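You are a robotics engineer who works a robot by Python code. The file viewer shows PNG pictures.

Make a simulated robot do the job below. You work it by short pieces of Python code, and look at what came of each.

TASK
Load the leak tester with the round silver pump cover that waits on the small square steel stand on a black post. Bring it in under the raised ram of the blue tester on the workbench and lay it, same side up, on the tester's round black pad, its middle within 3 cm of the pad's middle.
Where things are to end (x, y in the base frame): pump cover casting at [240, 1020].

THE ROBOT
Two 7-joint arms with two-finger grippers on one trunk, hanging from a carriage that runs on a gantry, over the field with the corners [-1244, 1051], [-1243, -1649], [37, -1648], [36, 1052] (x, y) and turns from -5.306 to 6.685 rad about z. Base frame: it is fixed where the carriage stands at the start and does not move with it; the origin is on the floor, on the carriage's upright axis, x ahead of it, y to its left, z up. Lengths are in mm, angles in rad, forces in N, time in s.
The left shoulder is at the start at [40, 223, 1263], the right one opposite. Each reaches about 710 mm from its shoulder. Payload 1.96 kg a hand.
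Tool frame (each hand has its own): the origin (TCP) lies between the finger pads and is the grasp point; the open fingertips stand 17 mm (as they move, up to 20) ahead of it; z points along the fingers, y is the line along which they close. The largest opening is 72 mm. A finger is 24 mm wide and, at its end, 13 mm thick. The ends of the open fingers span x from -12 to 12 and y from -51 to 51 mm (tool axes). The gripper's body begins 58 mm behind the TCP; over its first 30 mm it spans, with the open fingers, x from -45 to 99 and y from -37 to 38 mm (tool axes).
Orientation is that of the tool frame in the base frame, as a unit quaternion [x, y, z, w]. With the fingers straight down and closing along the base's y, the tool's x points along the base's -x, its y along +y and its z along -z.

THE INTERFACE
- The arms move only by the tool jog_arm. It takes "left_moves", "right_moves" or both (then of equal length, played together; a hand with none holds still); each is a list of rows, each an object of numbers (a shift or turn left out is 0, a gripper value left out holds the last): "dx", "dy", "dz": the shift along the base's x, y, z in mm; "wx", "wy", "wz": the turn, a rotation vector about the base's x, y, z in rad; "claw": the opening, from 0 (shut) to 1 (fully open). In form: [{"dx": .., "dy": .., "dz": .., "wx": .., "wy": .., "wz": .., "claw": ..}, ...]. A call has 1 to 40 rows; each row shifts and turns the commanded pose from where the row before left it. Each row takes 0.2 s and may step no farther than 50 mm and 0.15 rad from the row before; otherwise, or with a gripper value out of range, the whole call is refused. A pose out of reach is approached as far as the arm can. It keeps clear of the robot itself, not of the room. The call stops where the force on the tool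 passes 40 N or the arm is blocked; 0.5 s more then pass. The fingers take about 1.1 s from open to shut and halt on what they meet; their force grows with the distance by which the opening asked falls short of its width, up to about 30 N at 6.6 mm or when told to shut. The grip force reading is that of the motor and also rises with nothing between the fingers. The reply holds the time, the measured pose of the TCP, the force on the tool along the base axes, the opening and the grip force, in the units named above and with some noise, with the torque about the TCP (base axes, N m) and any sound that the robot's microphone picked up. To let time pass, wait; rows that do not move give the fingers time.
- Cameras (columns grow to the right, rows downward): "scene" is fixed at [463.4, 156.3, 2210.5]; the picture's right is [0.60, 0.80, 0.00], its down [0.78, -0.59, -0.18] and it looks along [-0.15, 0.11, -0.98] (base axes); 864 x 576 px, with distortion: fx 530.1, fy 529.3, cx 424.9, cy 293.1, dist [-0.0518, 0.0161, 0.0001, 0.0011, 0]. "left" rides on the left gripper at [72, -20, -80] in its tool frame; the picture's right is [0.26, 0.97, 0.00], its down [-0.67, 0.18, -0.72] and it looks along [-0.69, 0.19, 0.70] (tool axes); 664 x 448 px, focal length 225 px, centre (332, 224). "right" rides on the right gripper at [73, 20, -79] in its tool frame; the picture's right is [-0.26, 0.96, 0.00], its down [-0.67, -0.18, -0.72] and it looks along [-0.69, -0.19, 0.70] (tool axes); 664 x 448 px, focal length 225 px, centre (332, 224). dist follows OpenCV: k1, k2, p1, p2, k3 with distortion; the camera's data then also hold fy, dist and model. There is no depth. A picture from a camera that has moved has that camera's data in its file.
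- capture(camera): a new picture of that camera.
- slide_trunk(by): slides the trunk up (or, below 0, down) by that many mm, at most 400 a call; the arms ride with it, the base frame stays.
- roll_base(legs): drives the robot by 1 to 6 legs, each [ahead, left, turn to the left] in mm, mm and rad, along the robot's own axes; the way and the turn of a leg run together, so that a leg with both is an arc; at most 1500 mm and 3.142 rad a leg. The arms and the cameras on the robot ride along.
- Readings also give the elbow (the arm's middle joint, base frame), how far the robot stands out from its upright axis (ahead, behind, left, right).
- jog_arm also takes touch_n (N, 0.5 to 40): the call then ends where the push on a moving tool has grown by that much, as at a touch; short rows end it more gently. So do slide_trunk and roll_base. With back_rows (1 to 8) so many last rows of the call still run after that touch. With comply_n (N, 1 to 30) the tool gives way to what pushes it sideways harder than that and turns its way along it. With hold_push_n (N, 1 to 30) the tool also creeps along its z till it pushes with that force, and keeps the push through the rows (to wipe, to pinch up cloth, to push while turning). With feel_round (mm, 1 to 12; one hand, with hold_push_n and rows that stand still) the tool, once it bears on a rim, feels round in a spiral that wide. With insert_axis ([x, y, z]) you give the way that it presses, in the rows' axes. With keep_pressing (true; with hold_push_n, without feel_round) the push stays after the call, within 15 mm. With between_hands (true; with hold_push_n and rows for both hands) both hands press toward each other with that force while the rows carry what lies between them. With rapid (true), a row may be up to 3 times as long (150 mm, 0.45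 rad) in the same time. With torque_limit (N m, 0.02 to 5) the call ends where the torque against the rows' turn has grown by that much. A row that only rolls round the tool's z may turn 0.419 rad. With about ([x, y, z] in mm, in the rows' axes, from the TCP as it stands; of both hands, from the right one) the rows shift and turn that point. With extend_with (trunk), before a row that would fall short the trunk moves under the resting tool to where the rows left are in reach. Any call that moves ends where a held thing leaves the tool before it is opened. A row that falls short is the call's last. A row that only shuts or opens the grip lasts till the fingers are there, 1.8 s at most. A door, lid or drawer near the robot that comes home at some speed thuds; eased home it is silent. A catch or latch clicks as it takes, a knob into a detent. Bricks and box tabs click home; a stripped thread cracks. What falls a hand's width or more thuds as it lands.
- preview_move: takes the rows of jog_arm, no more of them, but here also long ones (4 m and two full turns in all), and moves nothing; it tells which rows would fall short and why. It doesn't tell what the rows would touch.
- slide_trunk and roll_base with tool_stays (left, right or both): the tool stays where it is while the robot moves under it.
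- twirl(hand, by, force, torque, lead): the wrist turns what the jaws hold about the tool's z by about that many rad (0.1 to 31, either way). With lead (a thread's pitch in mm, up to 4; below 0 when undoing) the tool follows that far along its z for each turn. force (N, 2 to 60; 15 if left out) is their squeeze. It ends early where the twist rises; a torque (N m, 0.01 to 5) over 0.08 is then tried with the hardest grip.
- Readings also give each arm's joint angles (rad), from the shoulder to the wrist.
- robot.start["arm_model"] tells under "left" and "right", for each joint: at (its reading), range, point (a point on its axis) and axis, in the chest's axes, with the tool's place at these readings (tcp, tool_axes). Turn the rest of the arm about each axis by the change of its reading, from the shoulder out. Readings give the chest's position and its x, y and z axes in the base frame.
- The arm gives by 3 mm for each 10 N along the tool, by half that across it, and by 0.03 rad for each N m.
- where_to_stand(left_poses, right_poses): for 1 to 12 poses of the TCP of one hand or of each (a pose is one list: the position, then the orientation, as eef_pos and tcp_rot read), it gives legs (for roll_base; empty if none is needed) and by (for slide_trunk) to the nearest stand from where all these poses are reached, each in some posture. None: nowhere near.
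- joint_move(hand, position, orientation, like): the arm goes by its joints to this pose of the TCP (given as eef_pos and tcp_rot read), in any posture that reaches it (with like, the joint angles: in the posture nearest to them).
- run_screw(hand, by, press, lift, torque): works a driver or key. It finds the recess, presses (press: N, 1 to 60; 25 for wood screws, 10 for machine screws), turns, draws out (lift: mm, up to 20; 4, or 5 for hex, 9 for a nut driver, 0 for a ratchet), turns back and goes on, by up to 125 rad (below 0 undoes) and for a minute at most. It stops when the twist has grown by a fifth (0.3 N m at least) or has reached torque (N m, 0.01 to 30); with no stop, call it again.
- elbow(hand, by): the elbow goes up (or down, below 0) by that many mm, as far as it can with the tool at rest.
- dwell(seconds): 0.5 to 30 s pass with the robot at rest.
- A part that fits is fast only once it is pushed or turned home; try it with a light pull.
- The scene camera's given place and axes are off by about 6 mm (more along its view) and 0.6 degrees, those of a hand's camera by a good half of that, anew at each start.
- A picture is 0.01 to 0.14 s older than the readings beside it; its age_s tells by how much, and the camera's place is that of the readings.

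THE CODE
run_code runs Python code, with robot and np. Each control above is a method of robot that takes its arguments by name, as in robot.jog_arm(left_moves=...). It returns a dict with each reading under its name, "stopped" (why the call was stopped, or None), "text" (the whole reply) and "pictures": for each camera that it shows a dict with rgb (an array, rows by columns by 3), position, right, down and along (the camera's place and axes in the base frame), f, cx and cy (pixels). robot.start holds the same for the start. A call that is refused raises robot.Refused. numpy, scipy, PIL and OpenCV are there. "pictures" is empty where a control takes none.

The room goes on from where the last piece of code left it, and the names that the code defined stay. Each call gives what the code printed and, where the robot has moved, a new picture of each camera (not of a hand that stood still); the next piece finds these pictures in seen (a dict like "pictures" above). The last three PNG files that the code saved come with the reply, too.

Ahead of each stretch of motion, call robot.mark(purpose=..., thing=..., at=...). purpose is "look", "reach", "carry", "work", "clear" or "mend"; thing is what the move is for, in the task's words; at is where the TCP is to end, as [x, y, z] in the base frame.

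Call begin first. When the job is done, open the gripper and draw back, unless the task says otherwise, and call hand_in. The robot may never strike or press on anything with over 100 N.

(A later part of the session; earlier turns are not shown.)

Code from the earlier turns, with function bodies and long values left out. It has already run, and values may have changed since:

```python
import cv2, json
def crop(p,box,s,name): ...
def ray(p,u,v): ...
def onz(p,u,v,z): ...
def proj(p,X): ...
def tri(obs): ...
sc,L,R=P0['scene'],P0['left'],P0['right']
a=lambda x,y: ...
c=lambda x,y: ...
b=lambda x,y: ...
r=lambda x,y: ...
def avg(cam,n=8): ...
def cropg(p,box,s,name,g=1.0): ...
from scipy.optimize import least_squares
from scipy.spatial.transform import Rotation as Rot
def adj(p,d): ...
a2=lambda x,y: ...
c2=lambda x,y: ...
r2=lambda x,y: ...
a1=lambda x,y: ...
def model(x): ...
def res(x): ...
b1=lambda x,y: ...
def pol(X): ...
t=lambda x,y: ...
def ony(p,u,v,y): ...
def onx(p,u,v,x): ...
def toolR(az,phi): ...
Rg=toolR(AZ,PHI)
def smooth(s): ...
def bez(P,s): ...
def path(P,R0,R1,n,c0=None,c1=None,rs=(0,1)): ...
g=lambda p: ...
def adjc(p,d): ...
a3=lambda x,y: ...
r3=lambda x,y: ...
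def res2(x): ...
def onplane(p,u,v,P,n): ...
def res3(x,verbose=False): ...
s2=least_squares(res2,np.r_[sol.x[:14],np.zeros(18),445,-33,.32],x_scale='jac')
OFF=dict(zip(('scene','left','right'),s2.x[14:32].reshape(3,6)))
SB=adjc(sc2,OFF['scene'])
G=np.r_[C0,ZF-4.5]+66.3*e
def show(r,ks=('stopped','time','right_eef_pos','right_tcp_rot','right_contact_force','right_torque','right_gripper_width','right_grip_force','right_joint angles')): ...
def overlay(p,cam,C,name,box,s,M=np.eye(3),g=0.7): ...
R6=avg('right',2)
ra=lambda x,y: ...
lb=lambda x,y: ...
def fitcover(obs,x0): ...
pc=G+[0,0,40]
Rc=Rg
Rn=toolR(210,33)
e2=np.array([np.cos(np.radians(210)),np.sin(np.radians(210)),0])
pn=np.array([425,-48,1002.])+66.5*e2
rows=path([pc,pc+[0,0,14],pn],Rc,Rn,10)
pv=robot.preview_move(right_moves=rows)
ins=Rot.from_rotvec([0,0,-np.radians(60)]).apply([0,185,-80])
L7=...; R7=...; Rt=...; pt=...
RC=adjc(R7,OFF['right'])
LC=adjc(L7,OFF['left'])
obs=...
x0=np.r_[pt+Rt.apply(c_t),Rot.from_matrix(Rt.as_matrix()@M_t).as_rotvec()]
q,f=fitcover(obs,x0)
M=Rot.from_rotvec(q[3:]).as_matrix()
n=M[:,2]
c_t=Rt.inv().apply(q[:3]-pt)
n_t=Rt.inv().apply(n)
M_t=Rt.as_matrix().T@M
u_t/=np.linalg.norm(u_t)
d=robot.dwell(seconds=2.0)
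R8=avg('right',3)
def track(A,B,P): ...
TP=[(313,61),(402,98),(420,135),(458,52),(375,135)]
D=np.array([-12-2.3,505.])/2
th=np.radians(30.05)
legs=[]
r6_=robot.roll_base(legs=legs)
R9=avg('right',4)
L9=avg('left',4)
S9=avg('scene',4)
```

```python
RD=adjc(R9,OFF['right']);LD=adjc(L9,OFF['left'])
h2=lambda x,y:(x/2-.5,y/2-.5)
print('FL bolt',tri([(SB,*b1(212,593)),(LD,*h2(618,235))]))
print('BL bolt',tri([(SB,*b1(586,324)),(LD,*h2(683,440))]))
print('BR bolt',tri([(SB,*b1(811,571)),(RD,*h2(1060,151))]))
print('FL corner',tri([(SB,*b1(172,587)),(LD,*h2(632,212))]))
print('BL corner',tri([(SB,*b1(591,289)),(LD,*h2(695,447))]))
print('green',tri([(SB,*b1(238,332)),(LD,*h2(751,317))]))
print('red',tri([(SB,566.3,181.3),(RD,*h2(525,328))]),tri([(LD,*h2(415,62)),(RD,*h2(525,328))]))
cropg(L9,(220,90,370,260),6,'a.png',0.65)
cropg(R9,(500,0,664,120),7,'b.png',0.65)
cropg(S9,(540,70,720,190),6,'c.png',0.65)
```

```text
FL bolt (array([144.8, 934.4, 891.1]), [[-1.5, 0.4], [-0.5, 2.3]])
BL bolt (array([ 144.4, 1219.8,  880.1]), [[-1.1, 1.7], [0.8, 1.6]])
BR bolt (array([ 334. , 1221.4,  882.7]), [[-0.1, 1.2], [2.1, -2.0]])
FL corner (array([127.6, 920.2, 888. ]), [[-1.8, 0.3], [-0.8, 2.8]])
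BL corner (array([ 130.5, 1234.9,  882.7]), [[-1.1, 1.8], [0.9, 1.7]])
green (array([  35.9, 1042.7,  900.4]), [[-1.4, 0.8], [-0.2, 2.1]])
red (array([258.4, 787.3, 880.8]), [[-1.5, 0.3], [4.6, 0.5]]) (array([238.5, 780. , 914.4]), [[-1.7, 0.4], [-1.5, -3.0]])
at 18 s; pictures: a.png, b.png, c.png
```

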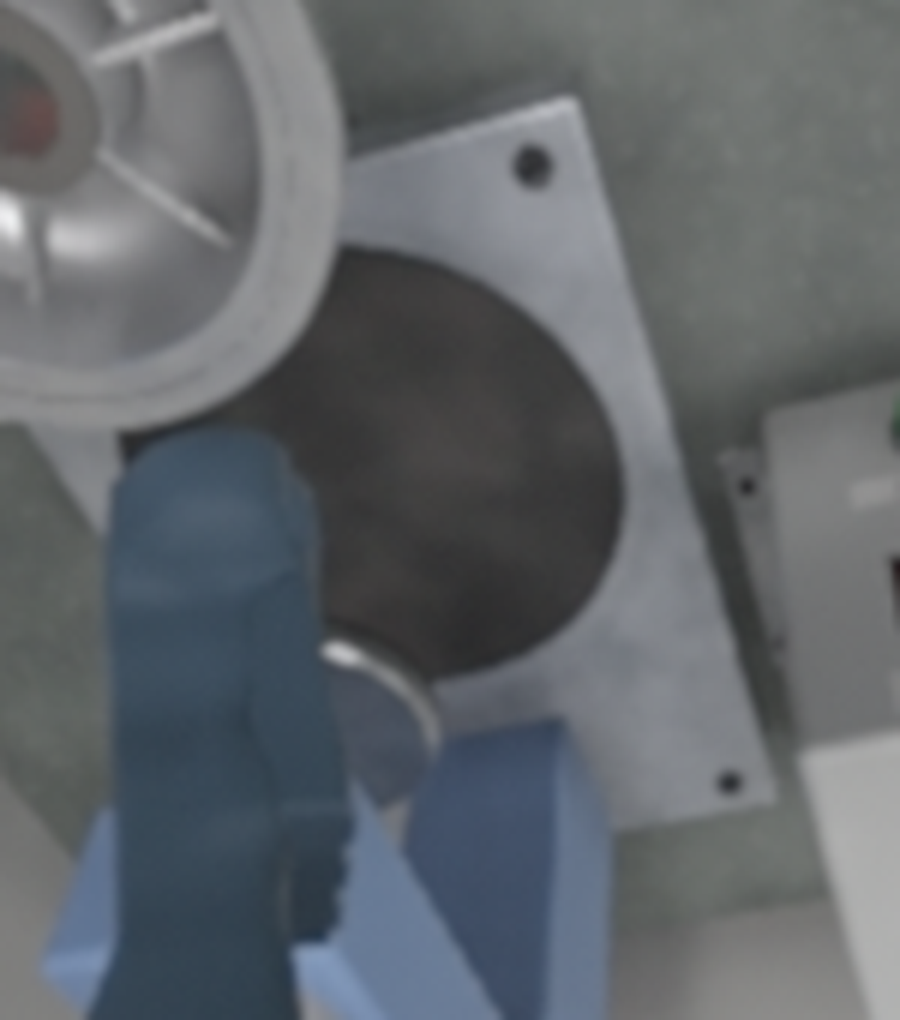

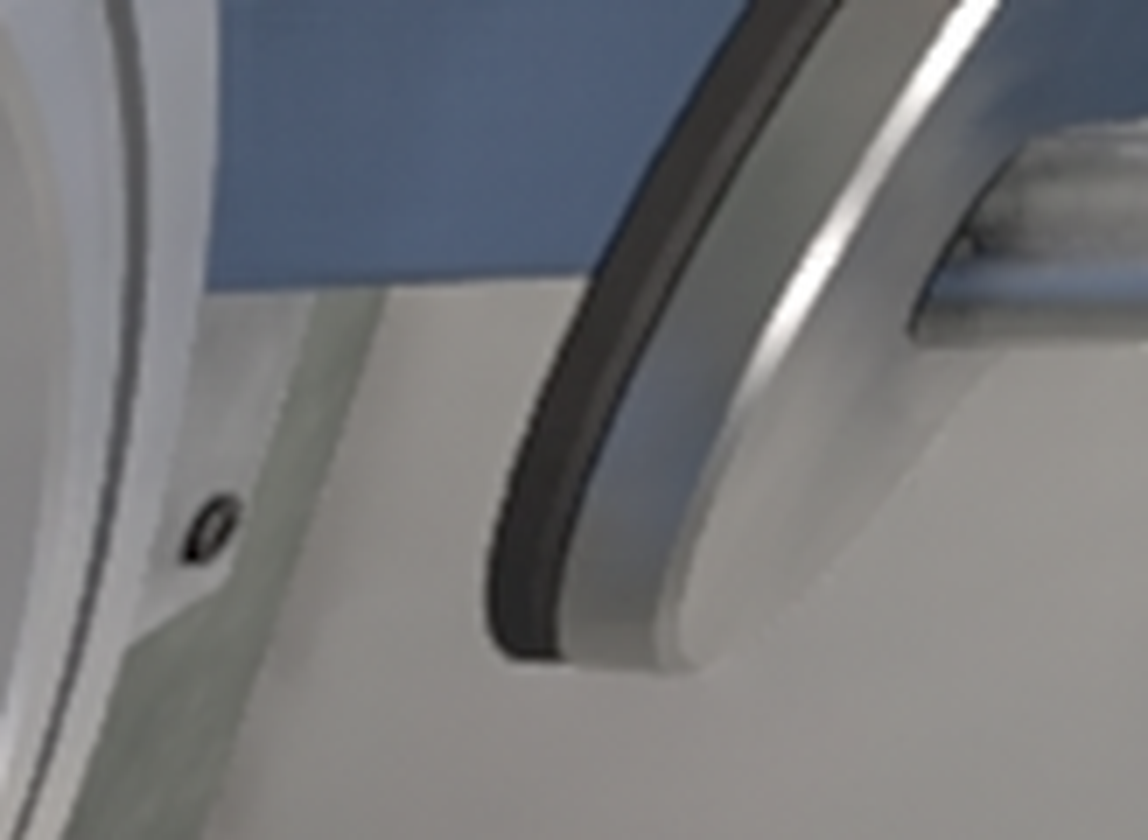

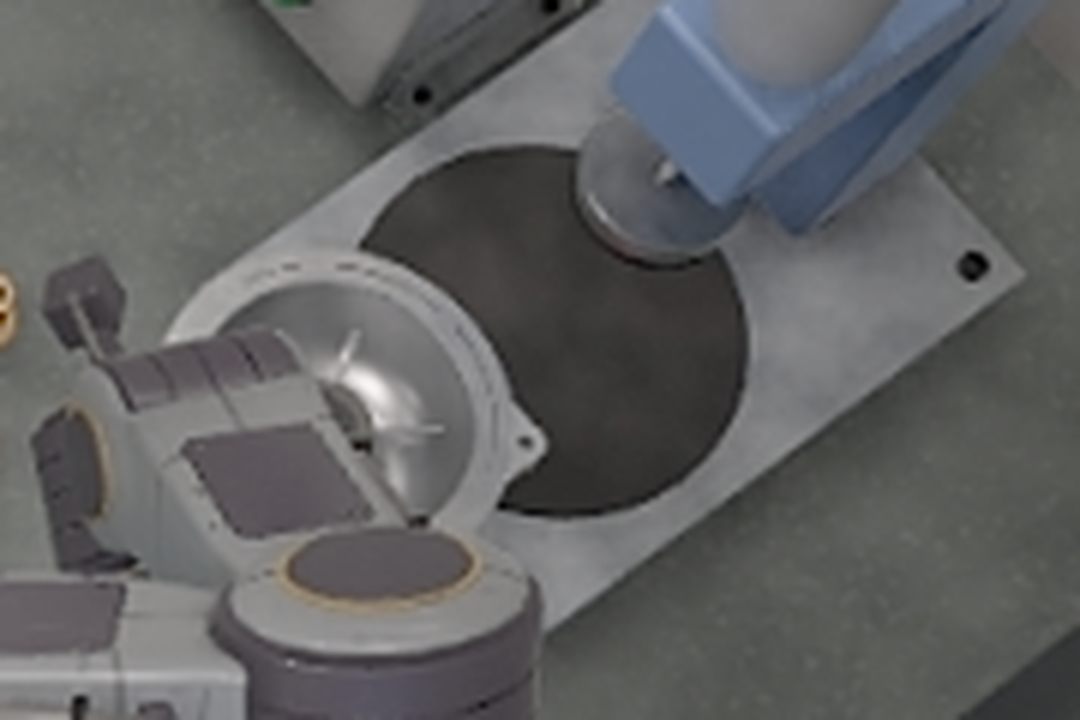

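```python
la=lambda x,y:(220+x/6-.5,90+y/6-.5); rb=lambda x,y:(500+x/7-.5,y/7-.5); s6=lambda x,y:(540+x/6-.5,70+y/6-.5)
TH=np.linspace(0,2*np.pi,1441)
def cres(p,C,M,rr,l):
    U=proj(p,np.stack([rr*np.cos(TH),rr*np.sin(TH),0*TH],1)@M.T+C);o=[]
    for uv in l:
        i=np.argmin(np.linalg.norm(U[:-1]-uv,axis=1));t_=U[i+1]-U[i];t_/=np.linalg.norm(t_);dd=U[i]-uv;o.append(dd[0]*t_[1]-dd[1]*t_[0])
    return np.array(o)
I3=np.eye(3)
def res4(x,v=False):
    o=list(res2(x[:35]))
    px,py,pz,pr,bz,hw,yf,yb,ya,bo,rz,rr,rz0=x[35:48];q=x[48:54]
    Sx,Lx,Rx=[adjc(p,x[14+6*i:20+6*i]+(0 if i==0 else x[48+6*i:54+6*i])) for i,p in enumerate((sc,L9,R9))]
    o+=list(x[54:66]/np.tile([1.5]*3+[.002]*3,2))
    Rz=Rot.from_rotvec([0,0,ya]).as_matrix();W=lambda a_,b_,z:np.array([px,py,z])+Rz@[a_,b_,0]
    M=Rot.from_rotvec(q[3:]).as_matrix()
    L_=[(W(-hw,yf,bz),[(Sx,b1(172,587)),(Lx,la(575,97))]),(W(hw,yf,bz),[(Sx,b1(436,890))]),(W(hw,yb,bz),[(Sx,b1(853,577)),(Rx,rb(225,585))]),(W(-hw,yb,bz),[(Sx,b1(591,289)),(Lx,la(775,802))]),
        (W(-hw+bo,yf+bo,bz+1),[(Sx,b1(212,593)),(Lx,la(533,165))]),(W(hw-bo,yf+bo,bz+1),[(Sx,b1(436,850))]),(W(hw-bo,yb-bo,bz+1),[(Sx,b1(811,571)),(Rx,rb(211,528))]),(W(-hw+bo,yb-bo,bz+1),[(Sx,b1(586,324)),(Lx,la(729,782))]),
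        (q[:3]+80*M[:,0],[(Sx,s6(525,441)),(Lx,h2(416,318)),(Rx,h2(963,358))]),(q[:3]-80*M[:,0],[(Lx,h2(462,87)),(Rx,h2(627,122))])]
    for X,ob in L_:
        for p,uv in ob:
            dd=proj(p,X)[0]-uv;o+=list(dd/.5)
            if v: print(dd.round(1),end=' ')
    for args in [(Sx,W(0,0,pz),I3,pr,[b1(*p) for p in [(288,615),(625,635),(470,782),(440,470)]]),(Lx,W(0,0,pz),I3,pr,[la(*p) for p in [(360,245),(530,315),(624,490),(560,630),(450,680),(120,440)]]),
                 (Sx,W(0,0,rz),I3,rr,[s6(*p) for p in [(579,175),(600,217),(670,252),(735,220)]]),(Lx,W(0,0,rz),I3,rr,[la(*p) for p in [(335,648),(405,688),(437,745),(410,795)]]),(Rx,W(0,0,rz),I3,rr,[rb(*p) for p in [(965,10),(790,295),(665,600),(690,668),(850,530)]]),
                 (Rx,W(0,0,rz0),I3,rr-1,[rb(*p) for p in [(752,0),(590,275),(486,580)]]),
                 (Sx,q[:3],M,75.3,[s6(*p) for p in [(300,248),(440,298),(190,300)]]),(Lx,q[:3],M,59.1,[la(*p) for p in [(262,170),(60,368),(205,320)]]),
                 (Rx,q[:3]-12.5*M[:,2],M,20.8,[h2(*p) for p in [(779,310),(887,240),(857,198),(806,356)]])]:
        dd=cres(*args);o+=list(dd/.7)
        if v: print(dd.round(1))
    o.append((pz-bz-3)/2)
    return np.array(o)
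Rt=Rot.from_quat(r6_['right_tcp_rot']);pt=np.array(r6_['right_eef_pos'])
x0=np.r_[s2.x,240,1037,888,93,885,110,-110,200,0,14,1020,38,1004,pt+Rt.apply(c_t),Rot.from_matrix(Rt.as_matrix()@M_t).as_rotvec(),np.zeros(12)]
s4=least_squares(res4,x0,x_scale='jac',max_nfev=40);sd=np.sqrt(np.diag(np.linalg.inv(s4.jac.T@s4.jac)))
for n_,v,s in zip('px,py,pz,pr,bz,hw,yf,yb,ya,bo,rz,rr,rz0,qx,qy,qz'.split(','),s4.x[35:],sd[35:]): print(n_,round(v,2),round(s,2))
print(Rot.from_rotvec(s4.x[51:54]).as_matrix()[:,2],x0[48:51],np.std(s4.fun));print(s4.x[14:32].reshape(3,6).round(4),s4.x[54:].round(4),s4.x[2]-s4.x[11])
_=res4(s4.x,True)
```

```text
px 237.29 1.73
py 1027.2 2.08
pz 888.71 2.68
pr 91.49 0.63
bz 886.84 2.54
hw 109.38 0.54
yf -111.4 1.0
yb 197.31 1.55
ya 0.0 0.0
bo 16.57 0.49
rz 1019.75 2.08
rr 35.71 0.46
rz0 1004.89 2.11
qx 235.14 1.56
qy 852.82 1.53
qz 1008.56 2.08
[0.00370132 0.04110127 0.99914813] [ 236.54854196  853.95746449 1007.62337956] 0.6476549360492714
[[ 7.7501  0.7186  5.1224 -0.0088 -0.0022 -0.0061]
 [-2.3623 -0.7977 -1.7139 -0.0015  0.0039  0.    ]
 [ 0.9843  3.1522  1.2388 -0.0023 -0.0005 -0.0003]] [-1.0038  0.1926 -0.4709 -0.0005  0.0003  0.0001  1.1646 -1.1839  0.1192  0.0008  0.0009  0.    ] 47.28358097994851
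[-0.6 -0. ] [-0.6  0. ] [-0.7  0.3] [-0.   0.3] [ 0.1 -0.4] [-0.4  0. ] [-0.1 -0.3] [ 0.1 -0.2] [0.5 0.6] [ 0. -0.] [0.1 0. ] [0.1 0.1] [0.3 0.2] [0.4 0.2] [0.2 0.1] [ 0. -1.] [0.5 0.3] [-0.5 -0.1] [ 0.1 -0. ] [-0.   0.4  0.4  0. ]
[ 0.3  0.  -0.5 -0.6  0.1 -0.1]
[ 0.3 -0.1 -0.1 -0.8]
[-0.1 -0.2  0.7  0.3]
[ 0.2  0.3 -0.3 -0.2  0.3]
[-0.1  0.3 -0.1]
[-0.2 -1.3 -0.2]
[-0.3 -0.6 -0.8]
[ 0.1  1.4 -0.1  0.5]
at 18 s; pictures: none, as the robot has not moved
```

```python
OFF={k:s4.x[14+6*i:20+6*i]+(0 if i==0 else s4.x[48+6*i:54+6*i]) for i,k in enumerate(('scene','left','right'))}
q=s4.x[48:54];M=Rot.from_rotvec(q[3:]).as_matrix()
c_t=Rt.inv().apply(q[:3]-pt);M_t=Rt.as_matrix().T@M
PAD=np.array([238.,1026.,888.5])
dl=np.r_[PAD[:2]-q[:2],PAD[2]+47.3-q[2]];T=pt+dl;print(dl,T)
rows=path([pt,pt+[0,20,-45],T*[1,1,0]+[0,0,pt[2]-38],T+[0,0,9]],Rt,Rot.from_rotvec([0.036,0,0])*Rt,14)
pv=robot.preview_move(right_moves=rows);print(pv['text'])
if 'every row' in pv['text']:
    robot.mark(purpose='carry',thing='round silver pump cover',at=T.round().tolist())
    r7_=robot.jog_arm(right_moves=rows);show(r7_)
    R10=avg('right',2);L10=avg('left',3);S10=avg('scene',3)
    Rt=Rot.from_quat(r7_['right_tcp_rot']);pt=np.array(r7_['right_eef_pos']);Cc=pt+Rt.apply(c_t);Mc=Rt.as_matrix()@M_t
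    print(Cc,Mc[:,2])
    overlay(R10,'right',Cc,'a.png',(150,0,664,350),2.2,Mc)
    overlay(L10,'left',Cc,'b.png',(150,40,400,260),4,Mc)
```

```text
[  2.86490004 173.18363978 -72.75895972] [240.16490004 960.48363978 930.64104028]
every row is in reach
{'stopped': None, 'time': 21.0, 'right_eef_pos': [238.2, 959.2, 938.5], 'right_tcp_rot': [-0.006, 0.954, 0.3, 0.002], 'right_contact_force': [0.1, -0.2, -12.4], 'right_torque': [-0.75, -0.07, 0.0], 'right_gripper_width': 10.3, 'right_grip_force': 29.6, 'right_joint angles': [1.653, -0.037, 0.754, 1.196, 0.405, 0.113, 0.859]}
[ 235.92648415 1024.48927984  945.97236087] [0.00134432 0.00566984 0.99998302]
at 21 s; pictures: scene, right, a.png, b.png
```

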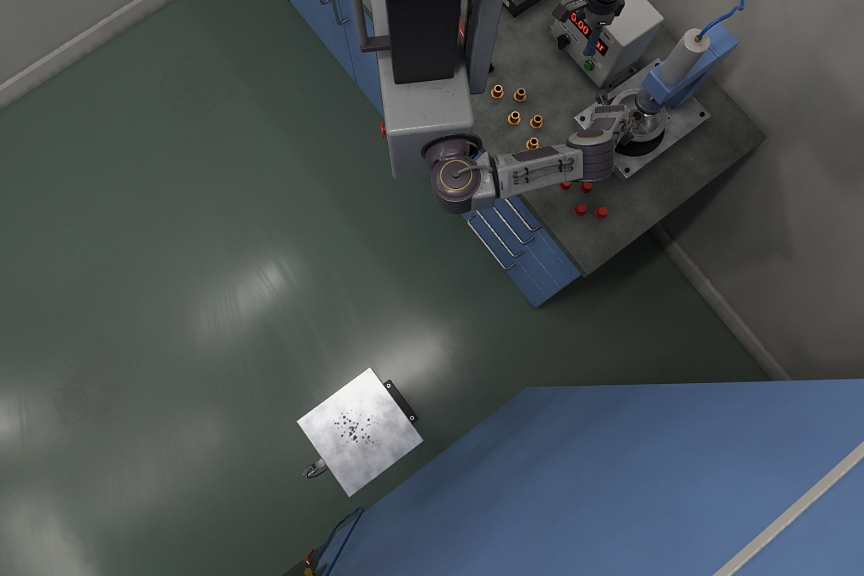

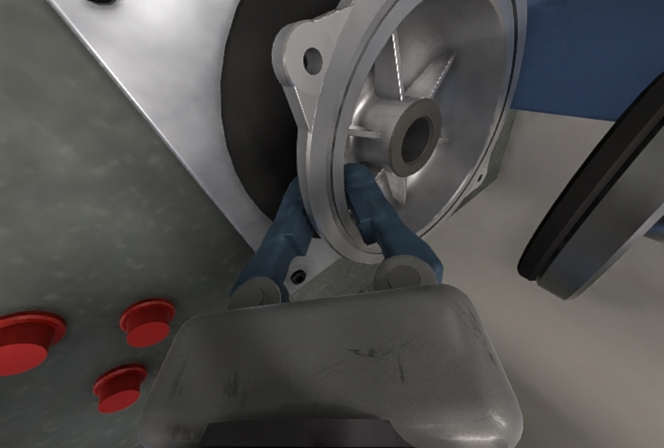

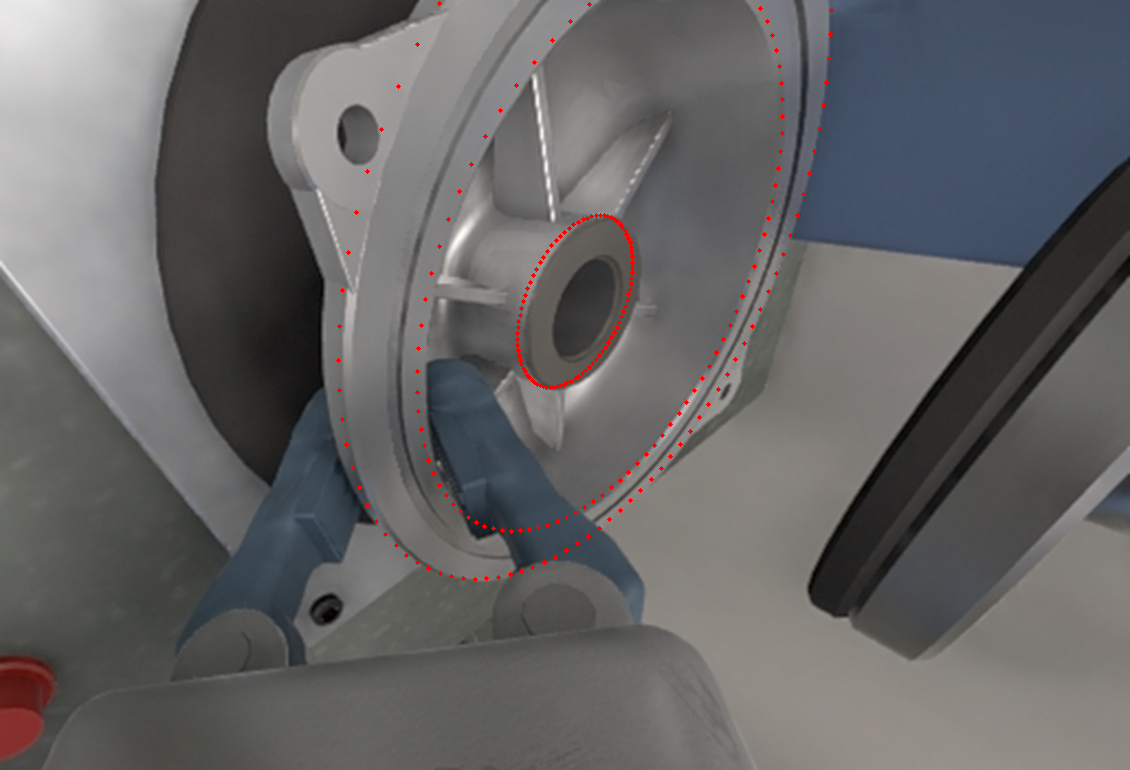

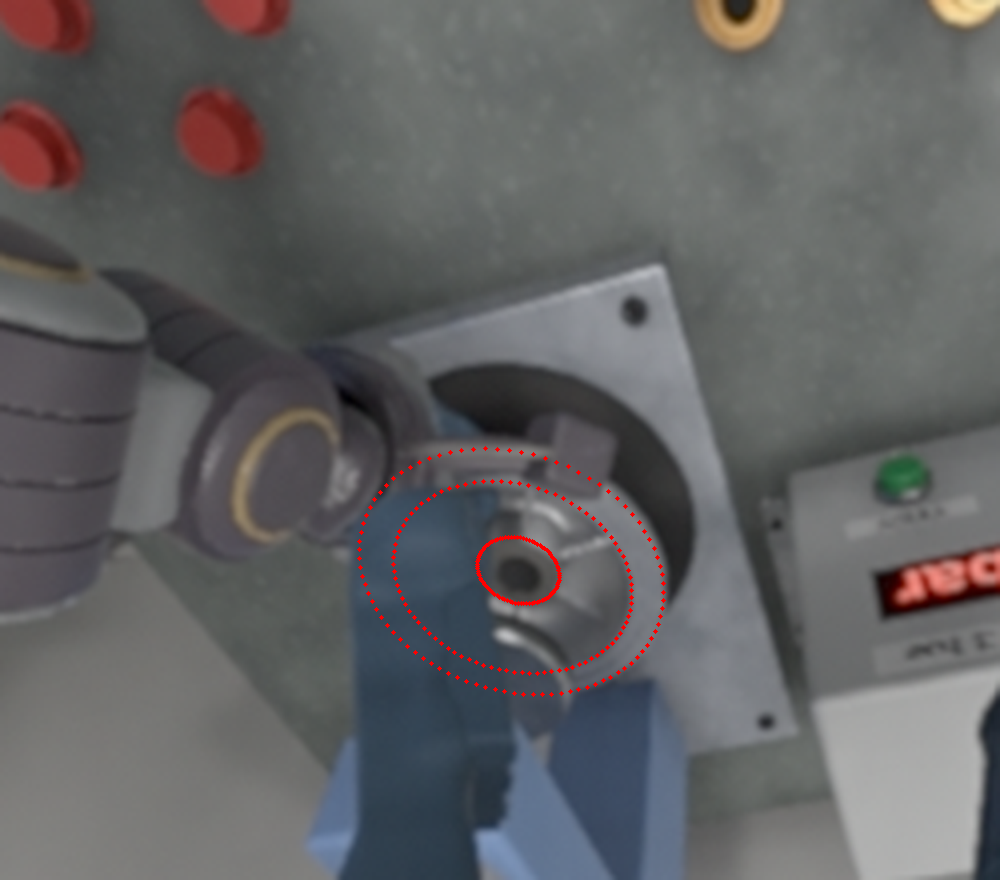

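```python
robot.mark(purpose='carry',thing='round silver pump cover',at=[239,961,927])
rows=[dict(dx=.3,dy=.4,dz=-2.)]*3+[dict(dz=-1.3)]*11
r8_=robot.jog_arm(right_moves=rows,touch_n=6);show(r8_)
R11=avg('right',2)
Rt=Rot.from_quat(r8_['right_tcp_rot']);pt=np.array(r8_['right_eef_pos']);Cc=pt+Rt.apply(c_t);Mc=Rt.as_matrix()@M_t
print(Cc,Mc[:,2])
overlay(R11,'right',Cc,'a.png',(150,0,664,350),2.2,Mc)
```

```text
{'stopped': "stopped in row 9 (right hand): the force on the tool changed by as much as was asked; the commanded pose now lies on the row's line, as far along as the tool got", 'time': 23.2, 'right_eef_pos': [240.9, 959.1, 929.0], 'right_tcp_rot': [-0.006, 0.954, 0.301, 0.001], 'right_contact_force': [0.6, 0.9, -8.3], 'right_torque': [-0.57, 0.01, -0.04], 'right_gripper_width': 9.6, 'right_grip_force': 30.4, 'right_joint angles': [1.623, -0.042, 0.742, 1.169, 0.386, 0.119, 0.848]}
[ 238.6015354  1024.37361718  936.60046544] [0.00326057 0.00377612 0.99998755]
at 23 s; pictures: scene, right, a.png
```

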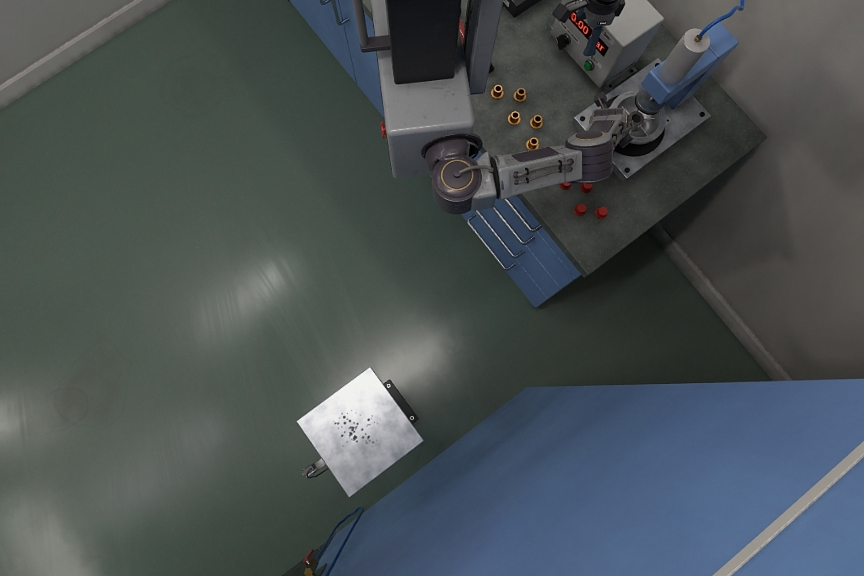

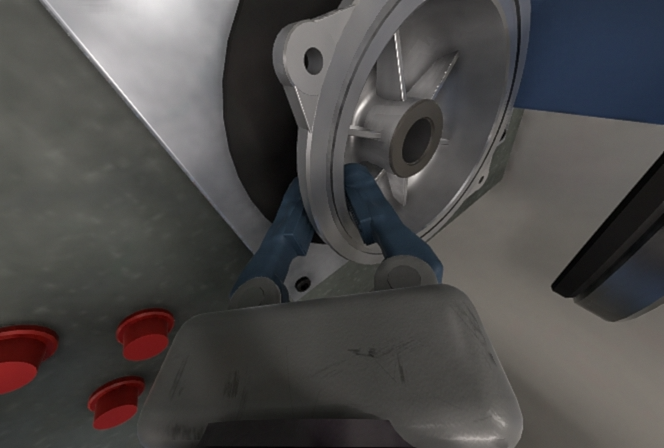

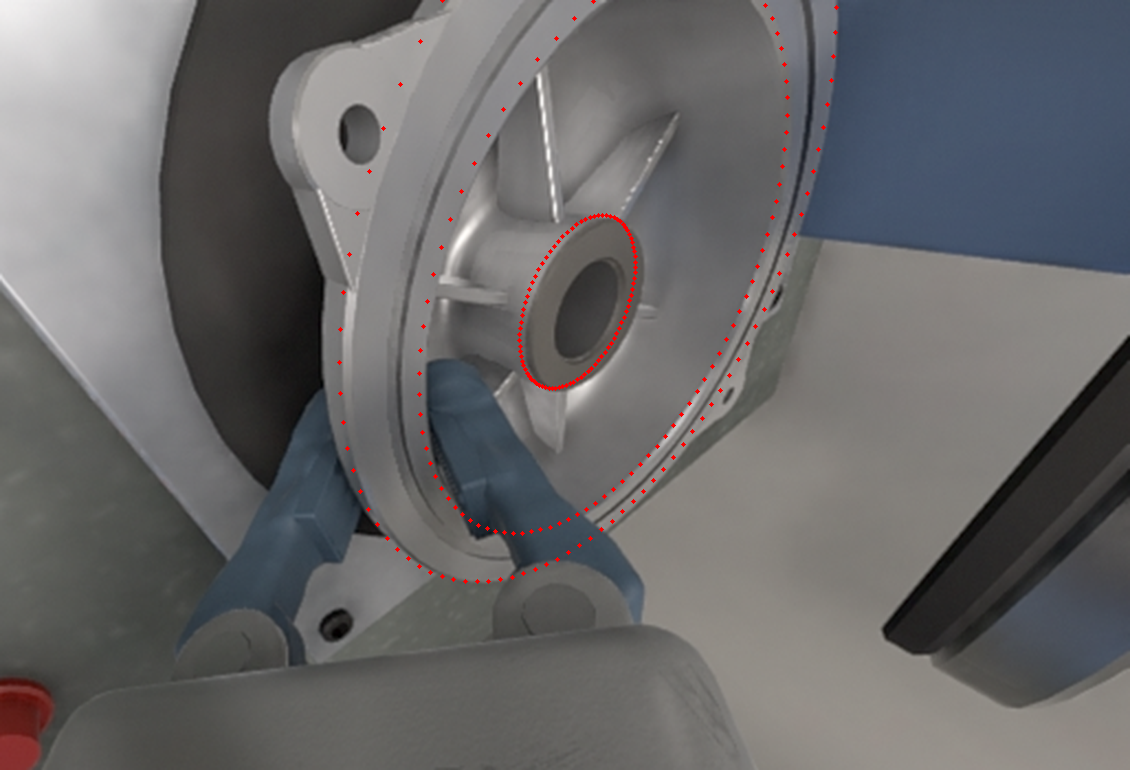

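```python
zt=Rt.as_matrix()[:,2]
END=np.array([240,830,1040.])
robot.mark(purpose='clear',thing='round silver pump cover',at=END.tolist())
r9_=robot.jog_arm(right_moves=[dict(claw=0.48)]);show(r9_)
R12=avg('right',2)
overlay(R12,'right',Cc,'a.png',(150,0,664,350),2.2,Mc)
```

```text
{'stopped': None, 'time': 25.0, 'right_eef_pos': [240.5, 959.7, 929.0], 'right_tcp_rot': [-0.006, 0.954, 0.301, 0.001], 'right_contact_force': [0.5, 0.0, -0.5], 'right_torque': [-0.02, -0.02, 0.02], 'right_gripper_width': 33.7, 'right_grip_force': 0.0, 'right_joint angles': [1.621, -0.042, 0.74, 1.168, 0.384, 0.117, 0.848]}
at 25 s; pictures: scene, right, a.png
```

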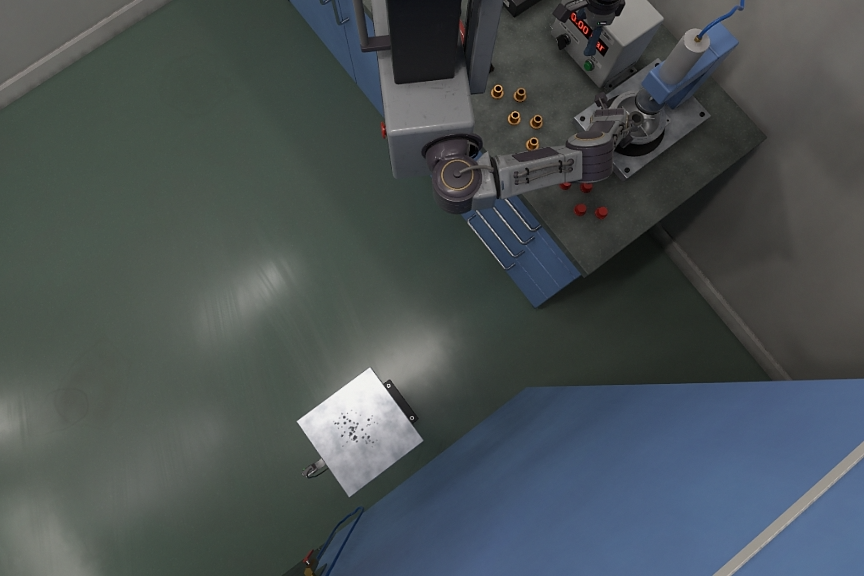

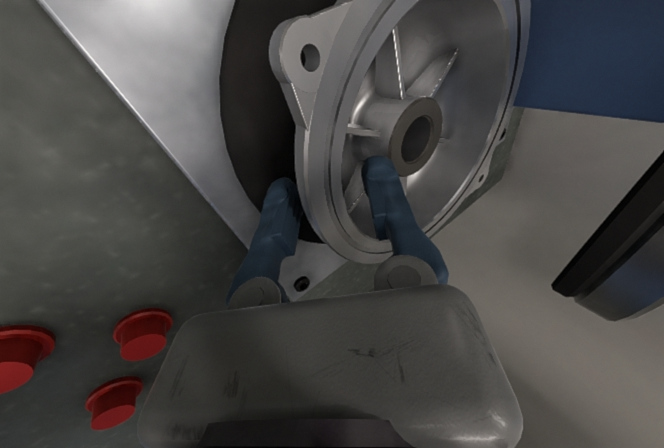

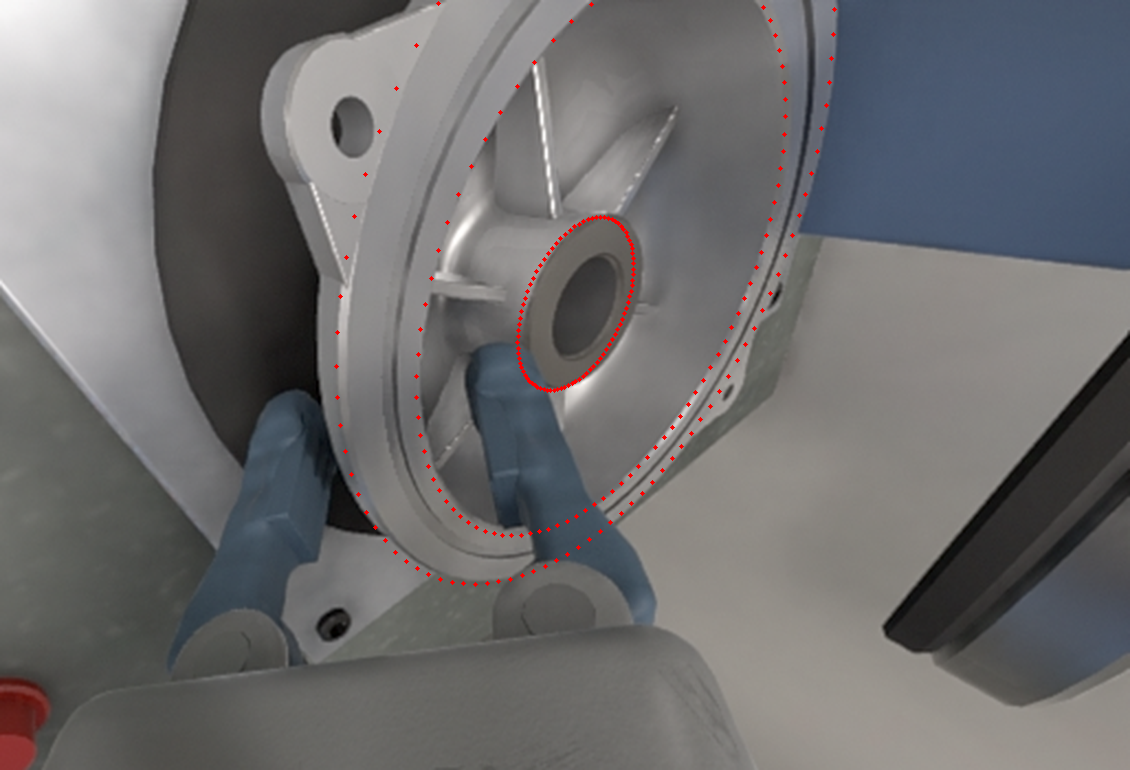

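```python
p0=np.array(r9_['right_eef_pos'])
rows=path([p0,p0-45*zt,p0-110*zt,END],Rt,Rt,10)
for i,row in enumerate(rows):
    if i>=4: row['claw']=min(1.0,0.48+0.13*(i-3))
r10_=robot.jog_arm(right_moves=rows);show(r10_)
R13=avg('right',3);L13=avg('left',3);S13=avg('scene',4)
Cp=np.array([237.3,1027.2,936.])
overlay(R13,'right',Cp,'a.png',(300,0,664,250),3)
overlay(L13,'left',Cp,'b.png',(190,80,370,250),5)
overlay(S13,'scene',Cp,'c.png',(550,60,720,190),6)
```

```text
{'stopped': None, 'time': 27.5, 'right_eef_pos': [240.1, 829.8, 1040.3], 'right_tcp_rot': [-0.007, 0.954, 0.3, 0.005], 'right_contact_force': [0.3, 0.5, 0.1], 'right_torque': [-0.04, -0.03, 0.01], 'right_gripper_width': 71.9, 'right_grip_force': 0.1, 'right_joint angles': [2.103, 0.321, 0.812, 2.086, 0.578, 0.365, 1.08]}
at 28 s; pictures: scene, right, a.png, b.png, c.png
```

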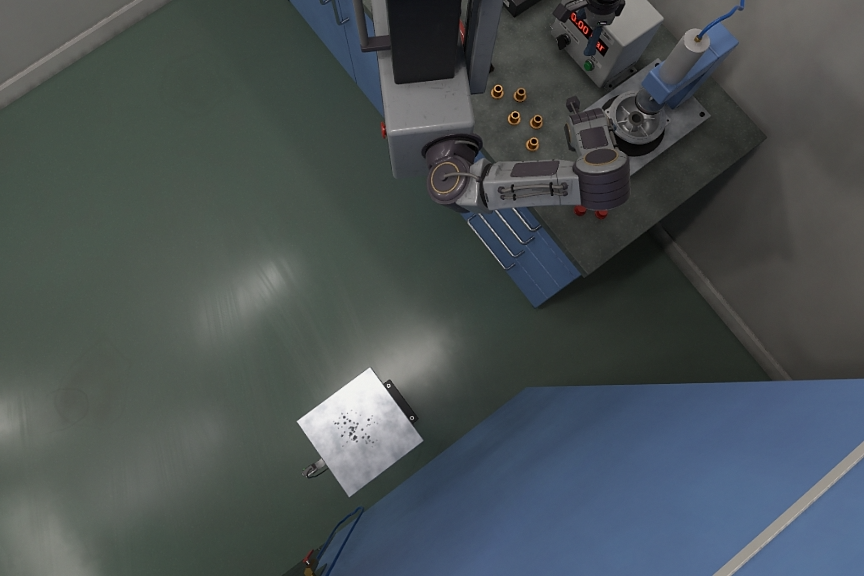

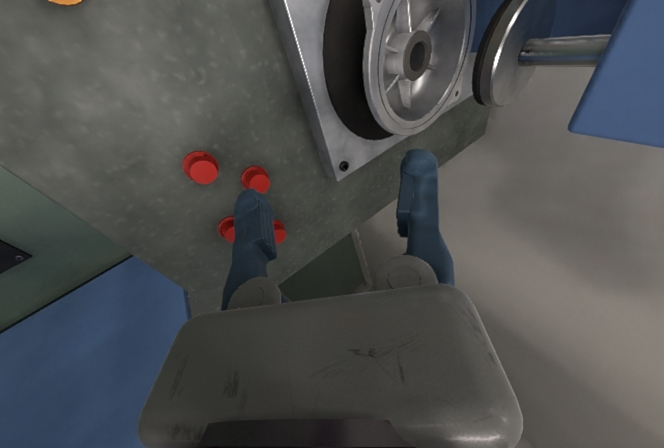

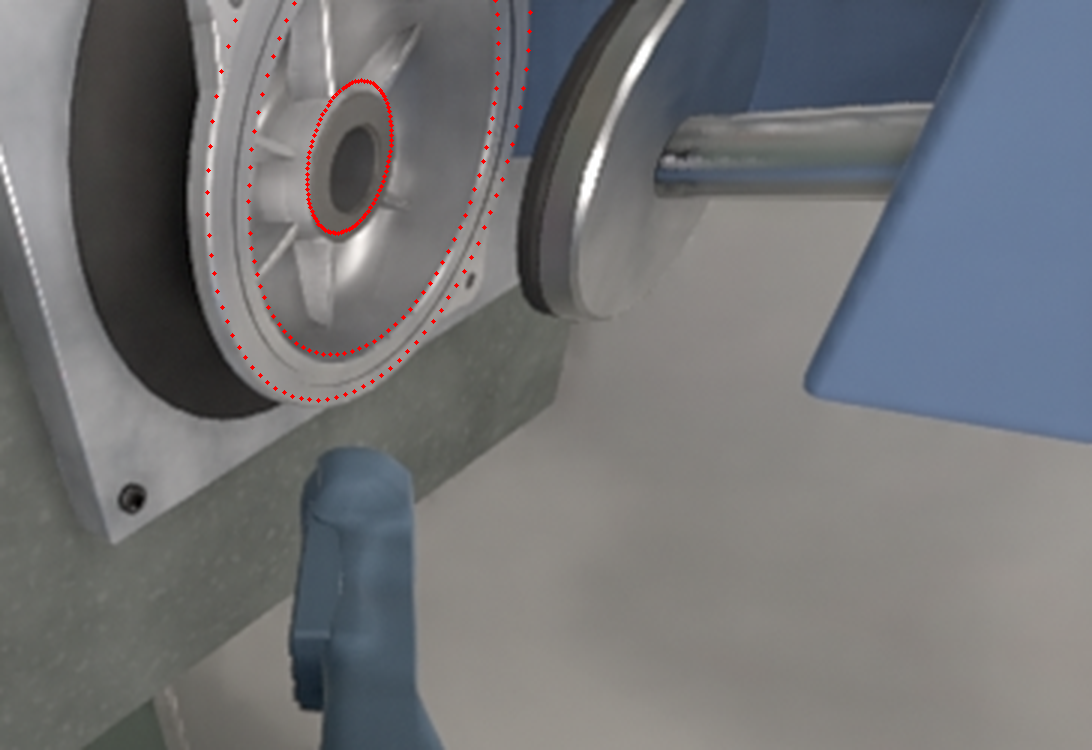

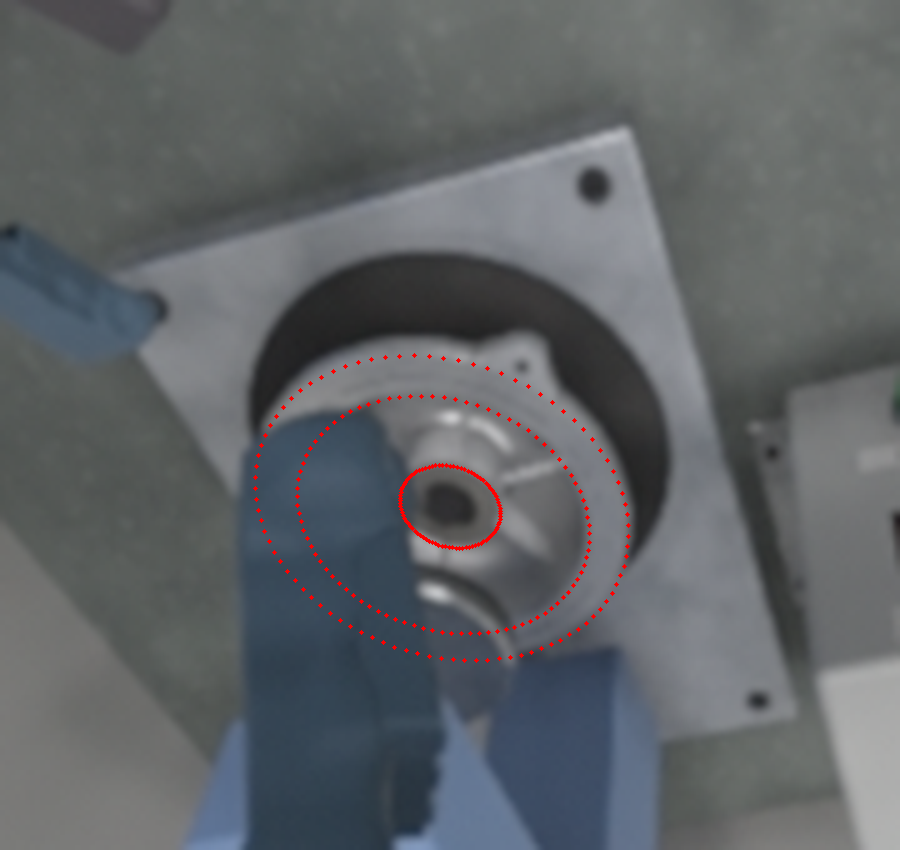

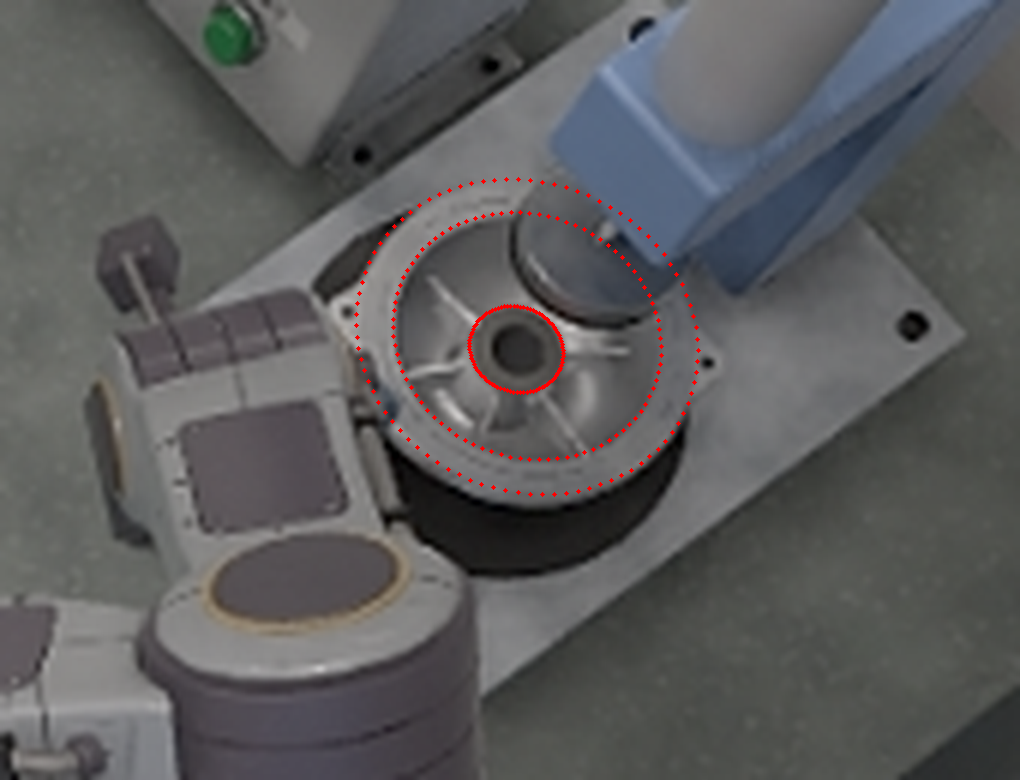

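Request:
hand_in()

```text
Handed in.
```

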